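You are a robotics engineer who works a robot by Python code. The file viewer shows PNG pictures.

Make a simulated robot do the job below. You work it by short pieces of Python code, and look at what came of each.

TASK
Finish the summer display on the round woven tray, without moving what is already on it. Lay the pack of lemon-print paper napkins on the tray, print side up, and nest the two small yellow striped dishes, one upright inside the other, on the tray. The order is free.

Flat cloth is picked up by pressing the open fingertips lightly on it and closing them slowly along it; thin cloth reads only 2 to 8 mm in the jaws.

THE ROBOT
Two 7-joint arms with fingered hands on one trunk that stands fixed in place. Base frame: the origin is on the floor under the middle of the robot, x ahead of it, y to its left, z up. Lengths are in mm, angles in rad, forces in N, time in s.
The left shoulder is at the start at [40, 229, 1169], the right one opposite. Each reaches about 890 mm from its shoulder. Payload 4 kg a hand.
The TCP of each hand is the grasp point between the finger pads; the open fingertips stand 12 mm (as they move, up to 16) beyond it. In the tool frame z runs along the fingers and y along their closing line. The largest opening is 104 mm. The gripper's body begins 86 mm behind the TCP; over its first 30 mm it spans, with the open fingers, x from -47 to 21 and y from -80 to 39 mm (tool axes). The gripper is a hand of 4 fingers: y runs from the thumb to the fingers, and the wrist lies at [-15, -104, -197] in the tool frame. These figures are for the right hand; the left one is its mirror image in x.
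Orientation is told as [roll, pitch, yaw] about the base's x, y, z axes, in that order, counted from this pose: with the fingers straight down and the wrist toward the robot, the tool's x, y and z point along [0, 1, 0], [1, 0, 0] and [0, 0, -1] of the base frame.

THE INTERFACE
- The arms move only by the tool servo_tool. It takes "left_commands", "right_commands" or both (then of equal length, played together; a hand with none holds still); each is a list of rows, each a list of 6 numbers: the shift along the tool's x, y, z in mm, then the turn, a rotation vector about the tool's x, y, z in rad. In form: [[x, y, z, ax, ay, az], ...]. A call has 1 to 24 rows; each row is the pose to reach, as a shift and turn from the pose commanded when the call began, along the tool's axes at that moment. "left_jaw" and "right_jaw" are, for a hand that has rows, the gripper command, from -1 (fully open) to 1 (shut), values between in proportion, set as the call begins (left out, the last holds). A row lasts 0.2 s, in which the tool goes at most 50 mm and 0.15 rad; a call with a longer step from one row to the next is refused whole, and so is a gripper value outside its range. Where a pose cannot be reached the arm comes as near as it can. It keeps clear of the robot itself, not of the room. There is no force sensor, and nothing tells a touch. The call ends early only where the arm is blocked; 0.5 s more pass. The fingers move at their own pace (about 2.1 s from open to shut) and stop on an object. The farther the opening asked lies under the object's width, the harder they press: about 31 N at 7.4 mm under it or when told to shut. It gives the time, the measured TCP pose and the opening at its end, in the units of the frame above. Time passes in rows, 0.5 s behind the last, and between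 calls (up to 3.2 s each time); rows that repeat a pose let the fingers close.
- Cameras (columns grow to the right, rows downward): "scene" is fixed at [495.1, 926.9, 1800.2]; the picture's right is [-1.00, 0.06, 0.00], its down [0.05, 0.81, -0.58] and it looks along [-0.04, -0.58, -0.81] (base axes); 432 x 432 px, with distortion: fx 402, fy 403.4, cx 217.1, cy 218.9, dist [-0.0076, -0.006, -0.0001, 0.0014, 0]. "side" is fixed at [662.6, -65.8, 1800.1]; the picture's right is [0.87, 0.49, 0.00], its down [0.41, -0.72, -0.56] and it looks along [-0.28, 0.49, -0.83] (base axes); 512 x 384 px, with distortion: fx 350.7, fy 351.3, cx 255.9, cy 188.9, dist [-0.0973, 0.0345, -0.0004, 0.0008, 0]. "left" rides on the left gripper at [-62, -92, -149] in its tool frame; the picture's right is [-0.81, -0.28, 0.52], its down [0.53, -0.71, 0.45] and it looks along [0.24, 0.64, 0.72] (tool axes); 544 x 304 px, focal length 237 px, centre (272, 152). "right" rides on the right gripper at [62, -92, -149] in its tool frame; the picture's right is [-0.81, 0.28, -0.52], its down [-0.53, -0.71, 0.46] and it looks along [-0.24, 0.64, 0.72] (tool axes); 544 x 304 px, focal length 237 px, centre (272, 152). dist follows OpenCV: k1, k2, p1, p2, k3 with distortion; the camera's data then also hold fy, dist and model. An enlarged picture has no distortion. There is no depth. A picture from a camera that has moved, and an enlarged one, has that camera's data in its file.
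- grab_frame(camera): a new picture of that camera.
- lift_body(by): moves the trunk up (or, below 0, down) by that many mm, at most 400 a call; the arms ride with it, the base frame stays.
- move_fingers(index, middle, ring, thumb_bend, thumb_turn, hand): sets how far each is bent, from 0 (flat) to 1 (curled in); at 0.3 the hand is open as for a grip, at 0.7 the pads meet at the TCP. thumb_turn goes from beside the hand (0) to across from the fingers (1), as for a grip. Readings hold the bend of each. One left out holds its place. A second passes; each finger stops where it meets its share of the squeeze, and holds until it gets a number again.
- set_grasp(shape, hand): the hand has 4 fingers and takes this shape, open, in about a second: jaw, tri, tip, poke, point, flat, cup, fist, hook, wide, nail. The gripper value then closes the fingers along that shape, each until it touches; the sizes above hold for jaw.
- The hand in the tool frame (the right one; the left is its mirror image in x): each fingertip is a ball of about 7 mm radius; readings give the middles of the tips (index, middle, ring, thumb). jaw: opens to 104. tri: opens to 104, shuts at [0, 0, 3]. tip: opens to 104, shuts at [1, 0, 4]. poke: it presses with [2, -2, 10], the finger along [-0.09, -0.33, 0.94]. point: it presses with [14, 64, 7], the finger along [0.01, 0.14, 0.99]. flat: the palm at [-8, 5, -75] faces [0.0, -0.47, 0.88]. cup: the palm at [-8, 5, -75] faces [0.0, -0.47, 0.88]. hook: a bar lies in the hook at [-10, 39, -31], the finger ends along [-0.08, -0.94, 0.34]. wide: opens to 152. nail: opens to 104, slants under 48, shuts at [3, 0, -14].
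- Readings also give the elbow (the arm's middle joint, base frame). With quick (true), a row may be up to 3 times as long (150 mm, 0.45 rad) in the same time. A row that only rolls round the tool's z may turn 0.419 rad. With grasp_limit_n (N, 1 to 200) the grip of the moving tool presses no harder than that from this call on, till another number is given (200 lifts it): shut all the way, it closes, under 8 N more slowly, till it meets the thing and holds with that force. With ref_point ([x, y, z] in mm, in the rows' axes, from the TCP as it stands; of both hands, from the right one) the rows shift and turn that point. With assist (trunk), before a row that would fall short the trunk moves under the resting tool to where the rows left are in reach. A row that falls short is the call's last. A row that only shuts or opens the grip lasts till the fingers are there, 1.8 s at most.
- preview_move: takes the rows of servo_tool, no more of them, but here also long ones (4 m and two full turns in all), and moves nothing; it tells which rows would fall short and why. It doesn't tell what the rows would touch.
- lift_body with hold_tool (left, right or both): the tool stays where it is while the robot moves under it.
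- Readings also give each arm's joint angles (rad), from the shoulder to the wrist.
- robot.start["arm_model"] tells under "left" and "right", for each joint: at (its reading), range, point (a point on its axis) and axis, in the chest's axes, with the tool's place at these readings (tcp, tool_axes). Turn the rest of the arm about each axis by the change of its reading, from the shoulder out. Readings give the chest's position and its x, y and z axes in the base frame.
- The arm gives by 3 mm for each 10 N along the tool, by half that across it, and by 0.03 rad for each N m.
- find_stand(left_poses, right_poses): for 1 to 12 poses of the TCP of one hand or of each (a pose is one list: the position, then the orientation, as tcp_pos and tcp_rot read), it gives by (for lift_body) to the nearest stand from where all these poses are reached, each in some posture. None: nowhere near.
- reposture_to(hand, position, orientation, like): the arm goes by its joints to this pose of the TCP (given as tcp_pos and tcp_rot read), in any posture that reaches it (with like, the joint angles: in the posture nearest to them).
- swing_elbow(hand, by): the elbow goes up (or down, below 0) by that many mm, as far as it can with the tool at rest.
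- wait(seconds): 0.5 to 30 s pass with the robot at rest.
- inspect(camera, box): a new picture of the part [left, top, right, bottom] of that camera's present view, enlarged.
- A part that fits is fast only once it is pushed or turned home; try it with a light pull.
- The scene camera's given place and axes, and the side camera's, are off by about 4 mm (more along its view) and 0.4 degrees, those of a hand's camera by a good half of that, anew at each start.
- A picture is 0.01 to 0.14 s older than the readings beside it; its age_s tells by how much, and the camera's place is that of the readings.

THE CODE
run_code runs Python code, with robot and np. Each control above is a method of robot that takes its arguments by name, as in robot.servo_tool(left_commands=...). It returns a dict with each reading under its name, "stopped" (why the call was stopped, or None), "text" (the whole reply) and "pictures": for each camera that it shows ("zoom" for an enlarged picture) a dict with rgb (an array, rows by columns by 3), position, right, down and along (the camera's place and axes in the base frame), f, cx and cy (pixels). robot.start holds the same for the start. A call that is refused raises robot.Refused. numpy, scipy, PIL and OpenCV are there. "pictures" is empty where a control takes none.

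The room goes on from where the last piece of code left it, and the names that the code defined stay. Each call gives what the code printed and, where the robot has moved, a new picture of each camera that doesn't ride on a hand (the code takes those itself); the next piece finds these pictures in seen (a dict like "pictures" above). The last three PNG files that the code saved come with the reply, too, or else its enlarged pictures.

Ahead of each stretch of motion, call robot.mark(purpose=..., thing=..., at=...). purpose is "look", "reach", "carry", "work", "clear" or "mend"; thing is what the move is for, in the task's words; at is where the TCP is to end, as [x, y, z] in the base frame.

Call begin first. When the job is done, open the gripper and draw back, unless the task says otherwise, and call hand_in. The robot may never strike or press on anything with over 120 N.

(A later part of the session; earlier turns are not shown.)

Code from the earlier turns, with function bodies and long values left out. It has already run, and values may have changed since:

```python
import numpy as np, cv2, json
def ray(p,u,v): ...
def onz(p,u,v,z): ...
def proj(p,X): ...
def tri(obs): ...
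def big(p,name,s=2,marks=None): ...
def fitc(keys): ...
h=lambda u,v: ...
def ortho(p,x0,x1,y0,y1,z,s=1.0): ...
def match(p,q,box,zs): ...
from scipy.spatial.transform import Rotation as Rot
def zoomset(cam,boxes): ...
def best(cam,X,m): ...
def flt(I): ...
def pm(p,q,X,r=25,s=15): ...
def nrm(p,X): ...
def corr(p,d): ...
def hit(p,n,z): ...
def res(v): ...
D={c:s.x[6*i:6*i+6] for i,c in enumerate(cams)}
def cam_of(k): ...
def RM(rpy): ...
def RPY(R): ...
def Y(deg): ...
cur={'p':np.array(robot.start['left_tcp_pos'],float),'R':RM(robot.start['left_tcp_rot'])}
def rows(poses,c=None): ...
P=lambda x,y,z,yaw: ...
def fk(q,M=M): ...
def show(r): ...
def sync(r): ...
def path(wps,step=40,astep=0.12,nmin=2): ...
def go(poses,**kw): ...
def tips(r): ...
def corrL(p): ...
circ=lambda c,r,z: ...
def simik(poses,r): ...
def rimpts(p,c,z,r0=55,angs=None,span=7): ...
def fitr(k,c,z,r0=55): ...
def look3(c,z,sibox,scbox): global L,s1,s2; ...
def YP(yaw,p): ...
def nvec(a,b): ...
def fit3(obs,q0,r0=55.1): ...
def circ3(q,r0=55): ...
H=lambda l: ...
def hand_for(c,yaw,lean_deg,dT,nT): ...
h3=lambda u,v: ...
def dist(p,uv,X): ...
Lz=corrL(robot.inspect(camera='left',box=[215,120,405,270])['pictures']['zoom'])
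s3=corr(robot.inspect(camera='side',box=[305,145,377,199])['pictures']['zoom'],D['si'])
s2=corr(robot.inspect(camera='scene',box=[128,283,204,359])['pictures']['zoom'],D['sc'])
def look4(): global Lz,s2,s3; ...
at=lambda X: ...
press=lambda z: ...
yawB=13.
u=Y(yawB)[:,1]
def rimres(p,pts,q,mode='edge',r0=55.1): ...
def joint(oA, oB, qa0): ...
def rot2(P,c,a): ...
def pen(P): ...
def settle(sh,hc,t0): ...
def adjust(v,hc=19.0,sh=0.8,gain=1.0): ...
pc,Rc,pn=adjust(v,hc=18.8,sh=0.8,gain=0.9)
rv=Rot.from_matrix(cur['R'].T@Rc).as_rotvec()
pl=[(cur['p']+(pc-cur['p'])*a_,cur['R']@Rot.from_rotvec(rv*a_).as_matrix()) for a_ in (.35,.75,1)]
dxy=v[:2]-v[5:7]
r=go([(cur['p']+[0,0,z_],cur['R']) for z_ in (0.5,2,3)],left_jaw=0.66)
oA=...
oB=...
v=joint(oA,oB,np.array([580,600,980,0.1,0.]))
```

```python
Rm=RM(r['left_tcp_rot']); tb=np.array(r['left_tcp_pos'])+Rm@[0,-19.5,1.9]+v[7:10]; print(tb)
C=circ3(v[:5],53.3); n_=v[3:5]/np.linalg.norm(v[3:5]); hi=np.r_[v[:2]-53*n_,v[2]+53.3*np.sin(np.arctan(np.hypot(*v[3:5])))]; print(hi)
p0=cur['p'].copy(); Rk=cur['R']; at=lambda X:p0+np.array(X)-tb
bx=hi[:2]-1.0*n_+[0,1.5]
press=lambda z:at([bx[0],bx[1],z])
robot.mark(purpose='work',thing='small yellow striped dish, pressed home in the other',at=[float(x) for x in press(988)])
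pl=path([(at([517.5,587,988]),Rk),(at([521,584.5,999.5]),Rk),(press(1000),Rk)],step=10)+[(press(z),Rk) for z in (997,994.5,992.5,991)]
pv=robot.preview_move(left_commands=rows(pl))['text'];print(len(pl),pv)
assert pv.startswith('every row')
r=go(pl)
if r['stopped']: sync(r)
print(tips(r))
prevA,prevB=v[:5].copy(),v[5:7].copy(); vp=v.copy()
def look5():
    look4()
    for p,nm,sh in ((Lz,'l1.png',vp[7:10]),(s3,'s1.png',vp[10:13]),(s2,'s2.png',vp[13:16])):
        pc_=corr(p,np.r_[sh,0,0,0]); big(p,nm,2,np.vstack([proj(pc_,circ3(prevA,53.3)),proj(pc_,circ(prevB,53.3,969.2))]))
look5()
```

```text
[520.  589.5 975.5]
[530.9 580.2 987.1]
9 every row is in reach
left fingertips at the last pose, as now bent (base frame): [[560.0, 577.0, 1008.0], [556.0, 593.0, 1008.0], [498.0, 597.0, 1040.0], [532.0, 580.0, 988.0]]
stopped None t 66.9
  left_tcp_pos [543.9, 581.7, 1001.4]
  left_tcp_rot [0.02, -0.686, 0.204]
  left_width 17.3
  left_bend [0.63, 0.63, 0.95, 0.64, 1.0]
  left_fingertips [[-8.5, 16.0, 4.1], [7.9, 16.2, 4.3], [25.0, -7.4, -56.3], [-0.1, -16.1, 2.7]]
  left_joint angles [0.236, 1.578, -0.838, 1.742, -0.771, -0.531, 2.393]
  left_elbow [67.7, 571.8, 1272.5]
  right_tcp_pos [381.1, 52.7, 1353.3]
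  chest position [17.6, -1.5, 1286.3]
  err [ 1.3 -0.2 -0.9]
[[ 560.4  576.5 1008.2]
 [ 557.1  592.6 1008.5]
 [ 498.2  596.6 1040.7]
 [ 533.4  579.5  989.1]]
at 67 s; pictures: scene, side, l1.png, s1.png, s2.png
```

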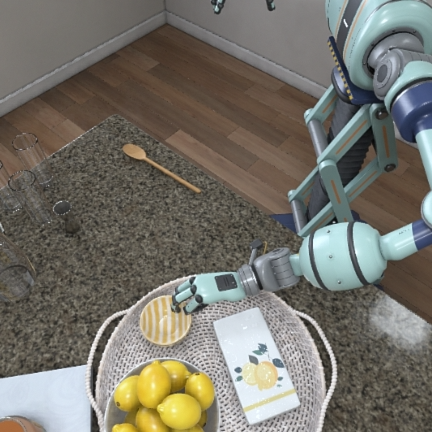

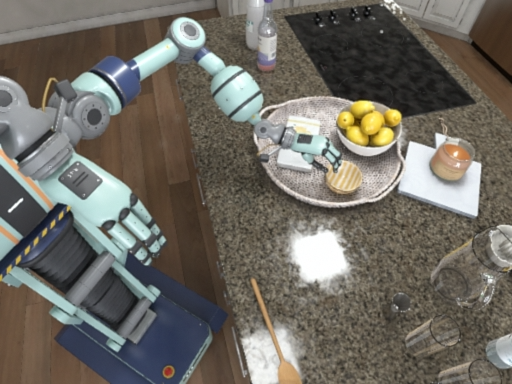

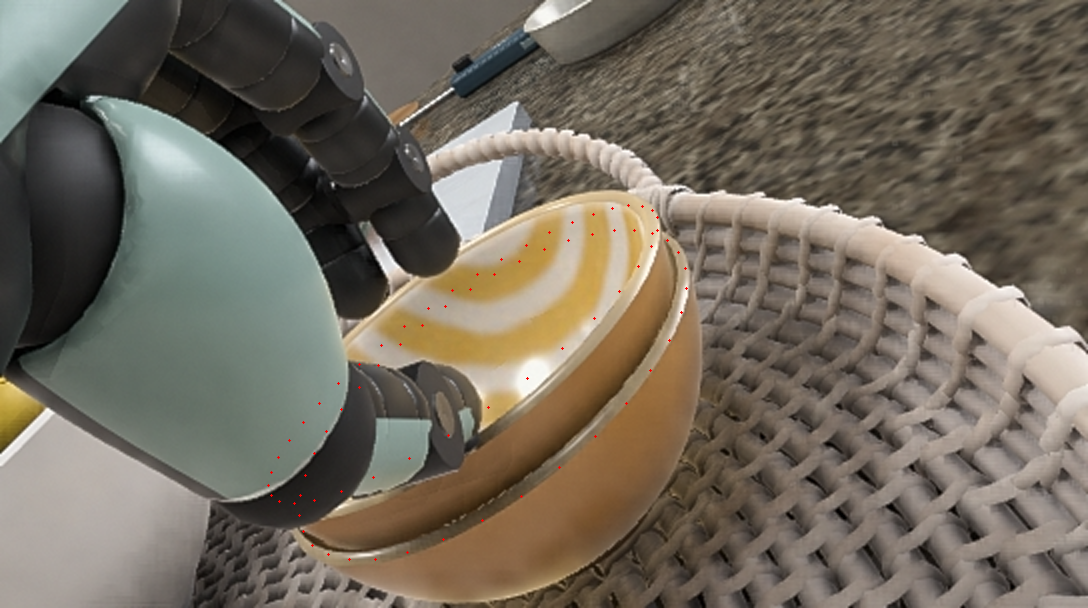

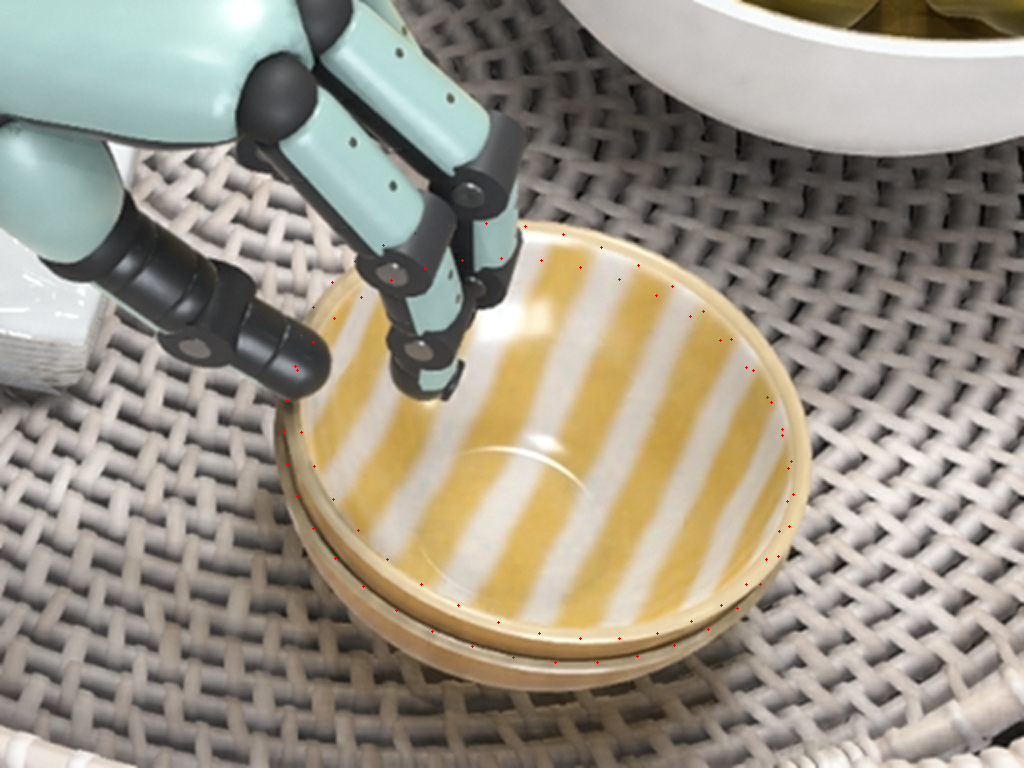

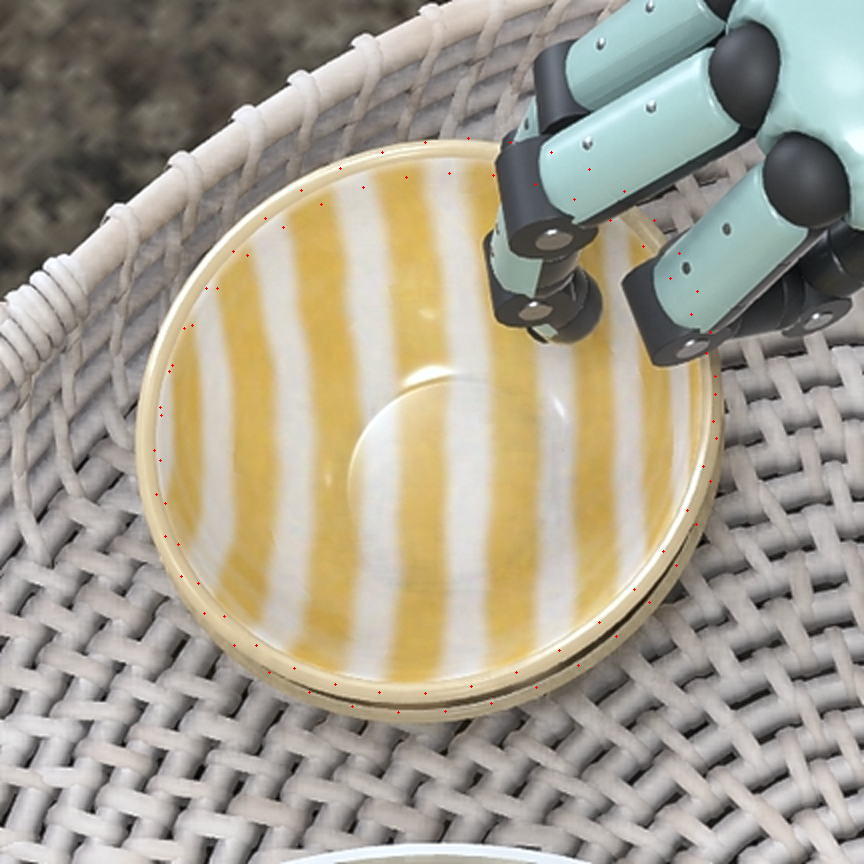

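```python
look4()
oA=[('L',Lz,H([(470,240),(520,213),(570,195),(610,190),(645,199),(660,220)]),'edge'),
('L',Lz,H([(490,434),(540,393),(590,342),(630,288)]),'mid'),
('si',s3,H([(540,221),(600,233),(670,262),(735,311),(785,375),(810,445),(806,510),(778,568),(720,616),(650,641),(580,645),(500,628),(420,592),(355,541),(310,480),(292,420)]),'edge'),
('sc',s2,H([(135,450),(147,365),(185,283),(250,208),(330,160),(410,140),(480,140),(146,530),(185,608),(255,672),(335,700),(415,703),(505,686),(585,646),(655,578),(703,490),(716,410)]),'edge')]
oB=[('L',Lz,H([(675,238),(688,260)]),'edge'),
('L',Lz,H([(350,555),(410,547),(470,521),(540,474),(600,419),(650,361),(680,310)]),'mid'),
('si',s3,H([(762,594),(712,638),(640,667),(570,675),(480,660),(400,622),(337,569),(293,505),(275,430)]),'edge'),
('sc',s2,H([(238,661),(315,705),(420,723),(520,706),(606,660),(678,587),(718,495)]),'edge')]
v=joint(oA,oB,np.array([581,600,980,0.03,0.]))
```

```text
A [582.5 600.  979.7] tilt [1.8 1.1] B [581.7 600. ] shifts [ 0.2  1.   2.3 -0.3 -1.6  1.5  0.3  1.   0.2] res 0.3456687933640018
at 67 s; pictures: l1.png, s1.png, s2.png
```

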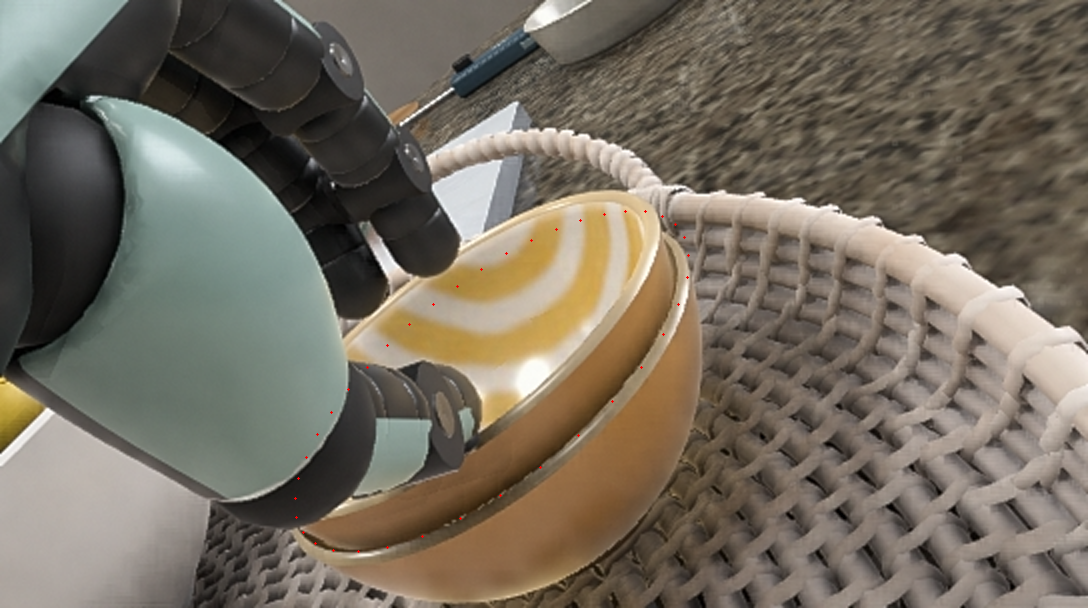

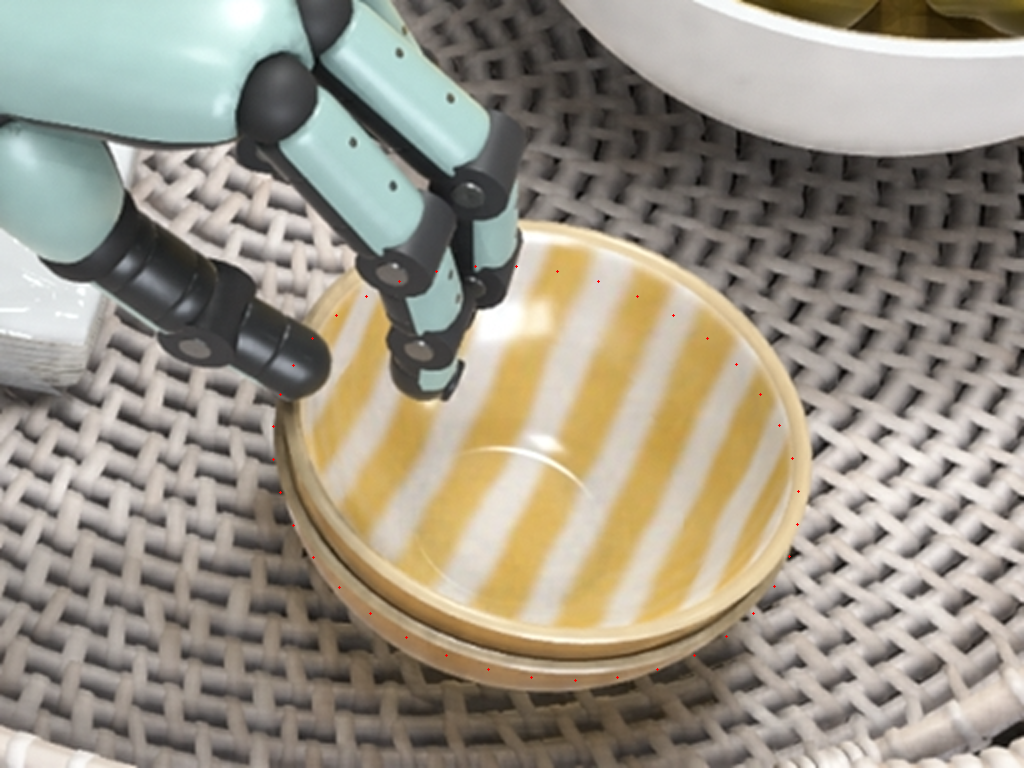

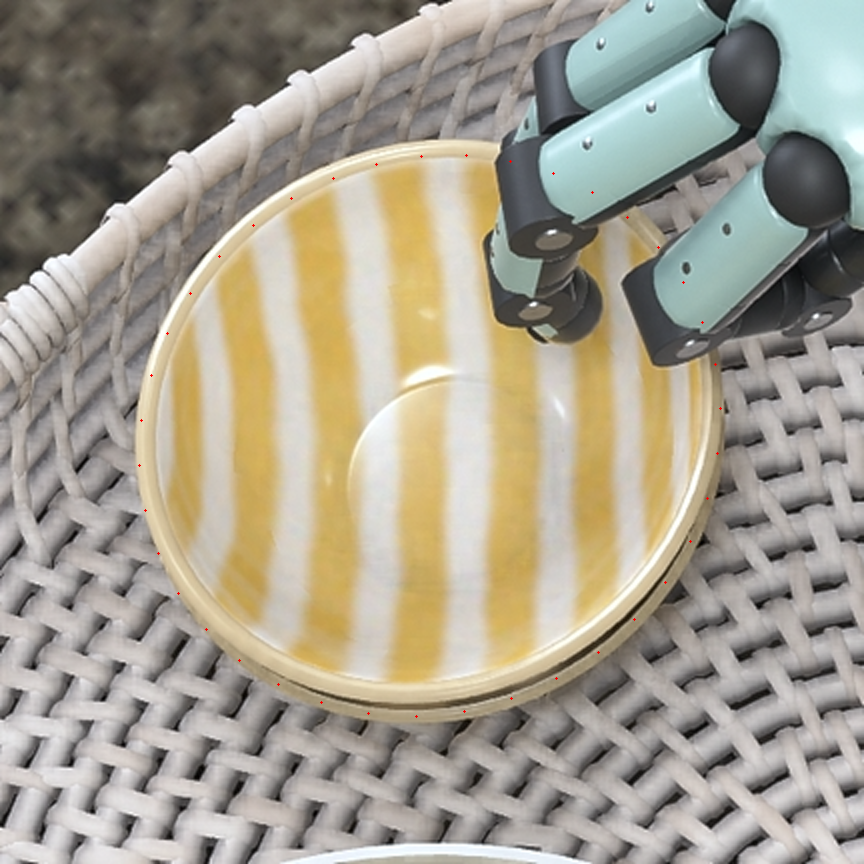

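```python
robot.mark(purpose='clear',thing='small yellow striped dishes',at=[480,490,1170])
r=go([(cur['p']+np.array(d_),cur['R']) for d_ in ([0,0,8],[-2,0,26],[-6,-3,48])])
assert not r['stopped']
pl=path([((480,490,1170),YP(5,25))],step=32)
pv=robot.preview_move(left_commands=rows(pl))['text'];print(len(pl),pv)
assert pv.startswith('every row')
r=go(pl,left_jaw=-1)
f1=corr(robot.inspect(camera='side',box=[240,80,424,218])['pictures']['zoom'],D['si'])
f2=corr(robot.inspect(camera='scene',box=[80,172,340,432])['pictures']['zoom'],D['sc'])
big(f1,'t1.png');big(f2,'t2.png')
s3=corr(robot.inspect(camera='side',box=[305,145,377,199])['pictures']['zoom'],D['si'])
pc_=corr(s3,np.r_[v[10:13],0,0,0]); big(s3,'s1.png',2,np.vstack([proj(pc_,circ3(v[:5],53.3)),proj(pc_,circ(v[5:7],53.3,969.2))]))
```

```text
stopped None t 68.1
  left_tcp_pos [537.2, 579.5, 1049.8]
  left_tcp_rot [0.021, -0.685, 0.214]
  left_width 17.4
  left_bend [0.63, 0.63, 0.95, 0.64, 1.0]
  left_fingertips [[-8.5, 16.0, 4.1], [7.9, 16.2, 4.3], [25.0, -7.4, -56.3], [0.0, -16.7, 2.7]]
  left_joint angles [0.272, 1.7, -0.84, 1.848, -0.637, -0.532, 2.344]
  left_elbow [52.6, 574.0, 1312.3]
  right_tcp_pos [381.2, 52.9, 1353.2]
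  chest position [17.7, -1.3, 1286.3]
  err [ 0.6  0.6 -0.5]
6 every row is in reach
left fingertips at the last pose, as now bent (base frame): [[496.0, 484.0, 1172.0], [495.0, 501.0, 1172.0], [447.0, 514.0, 1217.0], [465.0, 490.0, 1159.0]]
stopped None t 69.8
  left_tcp_pos [478.8, 490.8, 1169.2]
  left_tcp_rot [-0.008, -0.438, 0.09]
  left_width 103.9
  left_bend [0.3, 0.3, 0.95, 0.33, 0.98]
  left_fingertips [[-8.8, 58.7, 2.8], [8.0, 58.7, 4.0], [25.0, -7.4, -56.3], [0.9, -59.5, 2.3]]
  left_joint angles [0.232, 2.227, -0.658, 2.187, -0.077, -0.272, 2.199]
  left_elbow [18.8, 513.3, 1481.9]
  right_tcp_pos [381.3, 53.2, 1353.1]
  chest position [17.1, 0.4, 1284.0]
  err [-1.2  0.8 -0.8]
at 70 s; pictures: scene, side, t1.png, t2.png, s1.png
```

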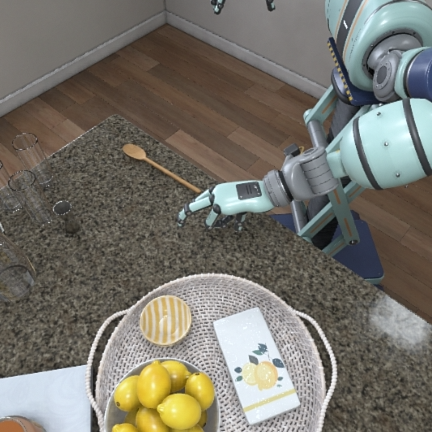

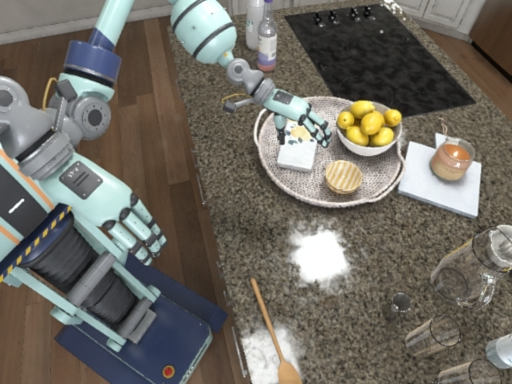

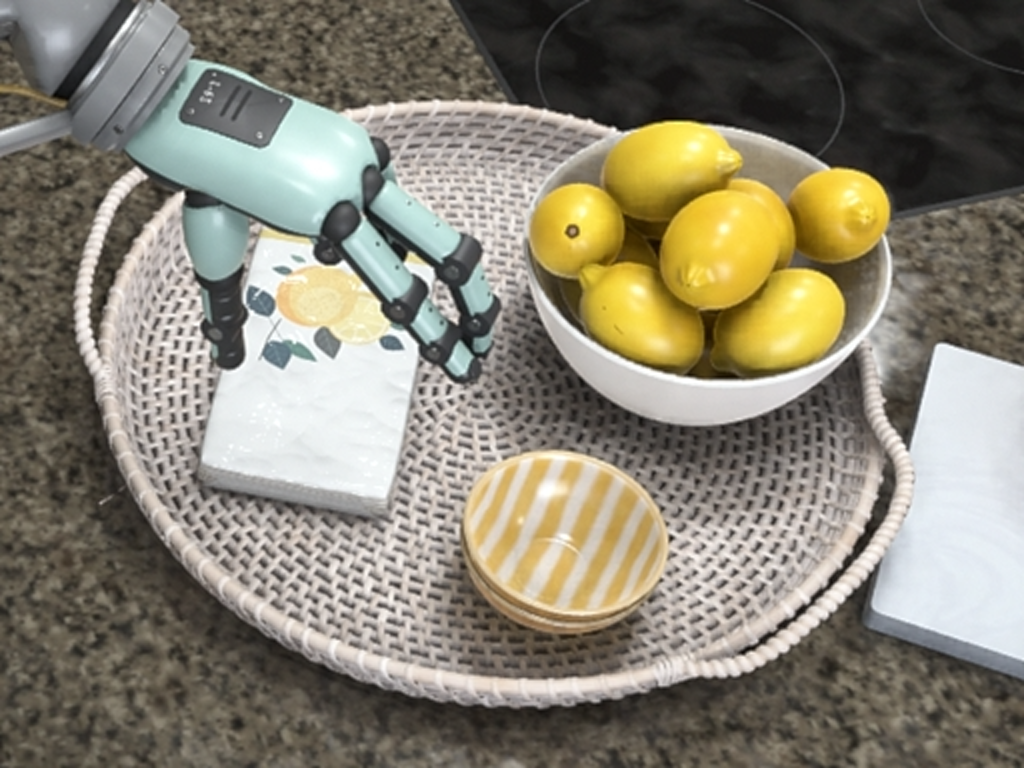

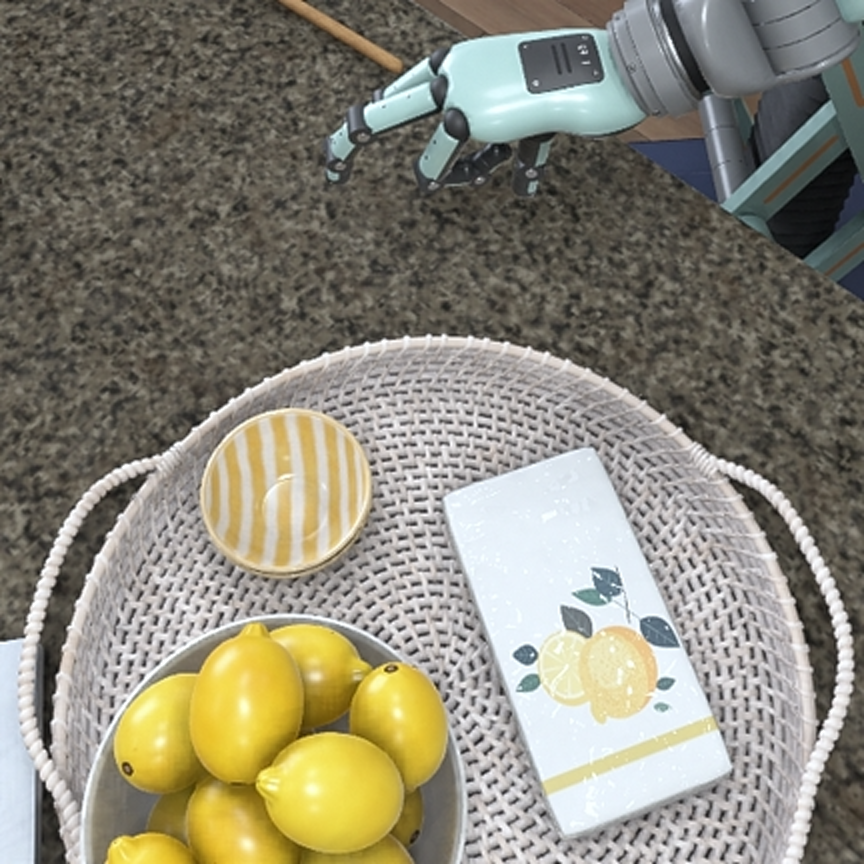

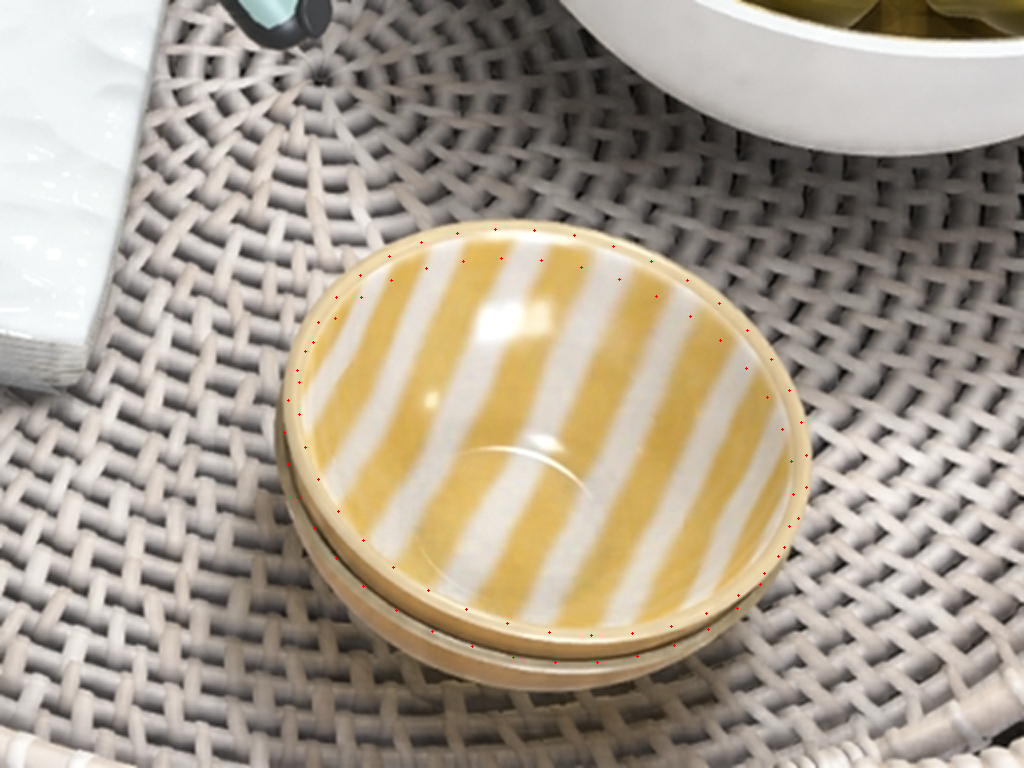

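Request:
hand_in()

```text
Handed in.
```

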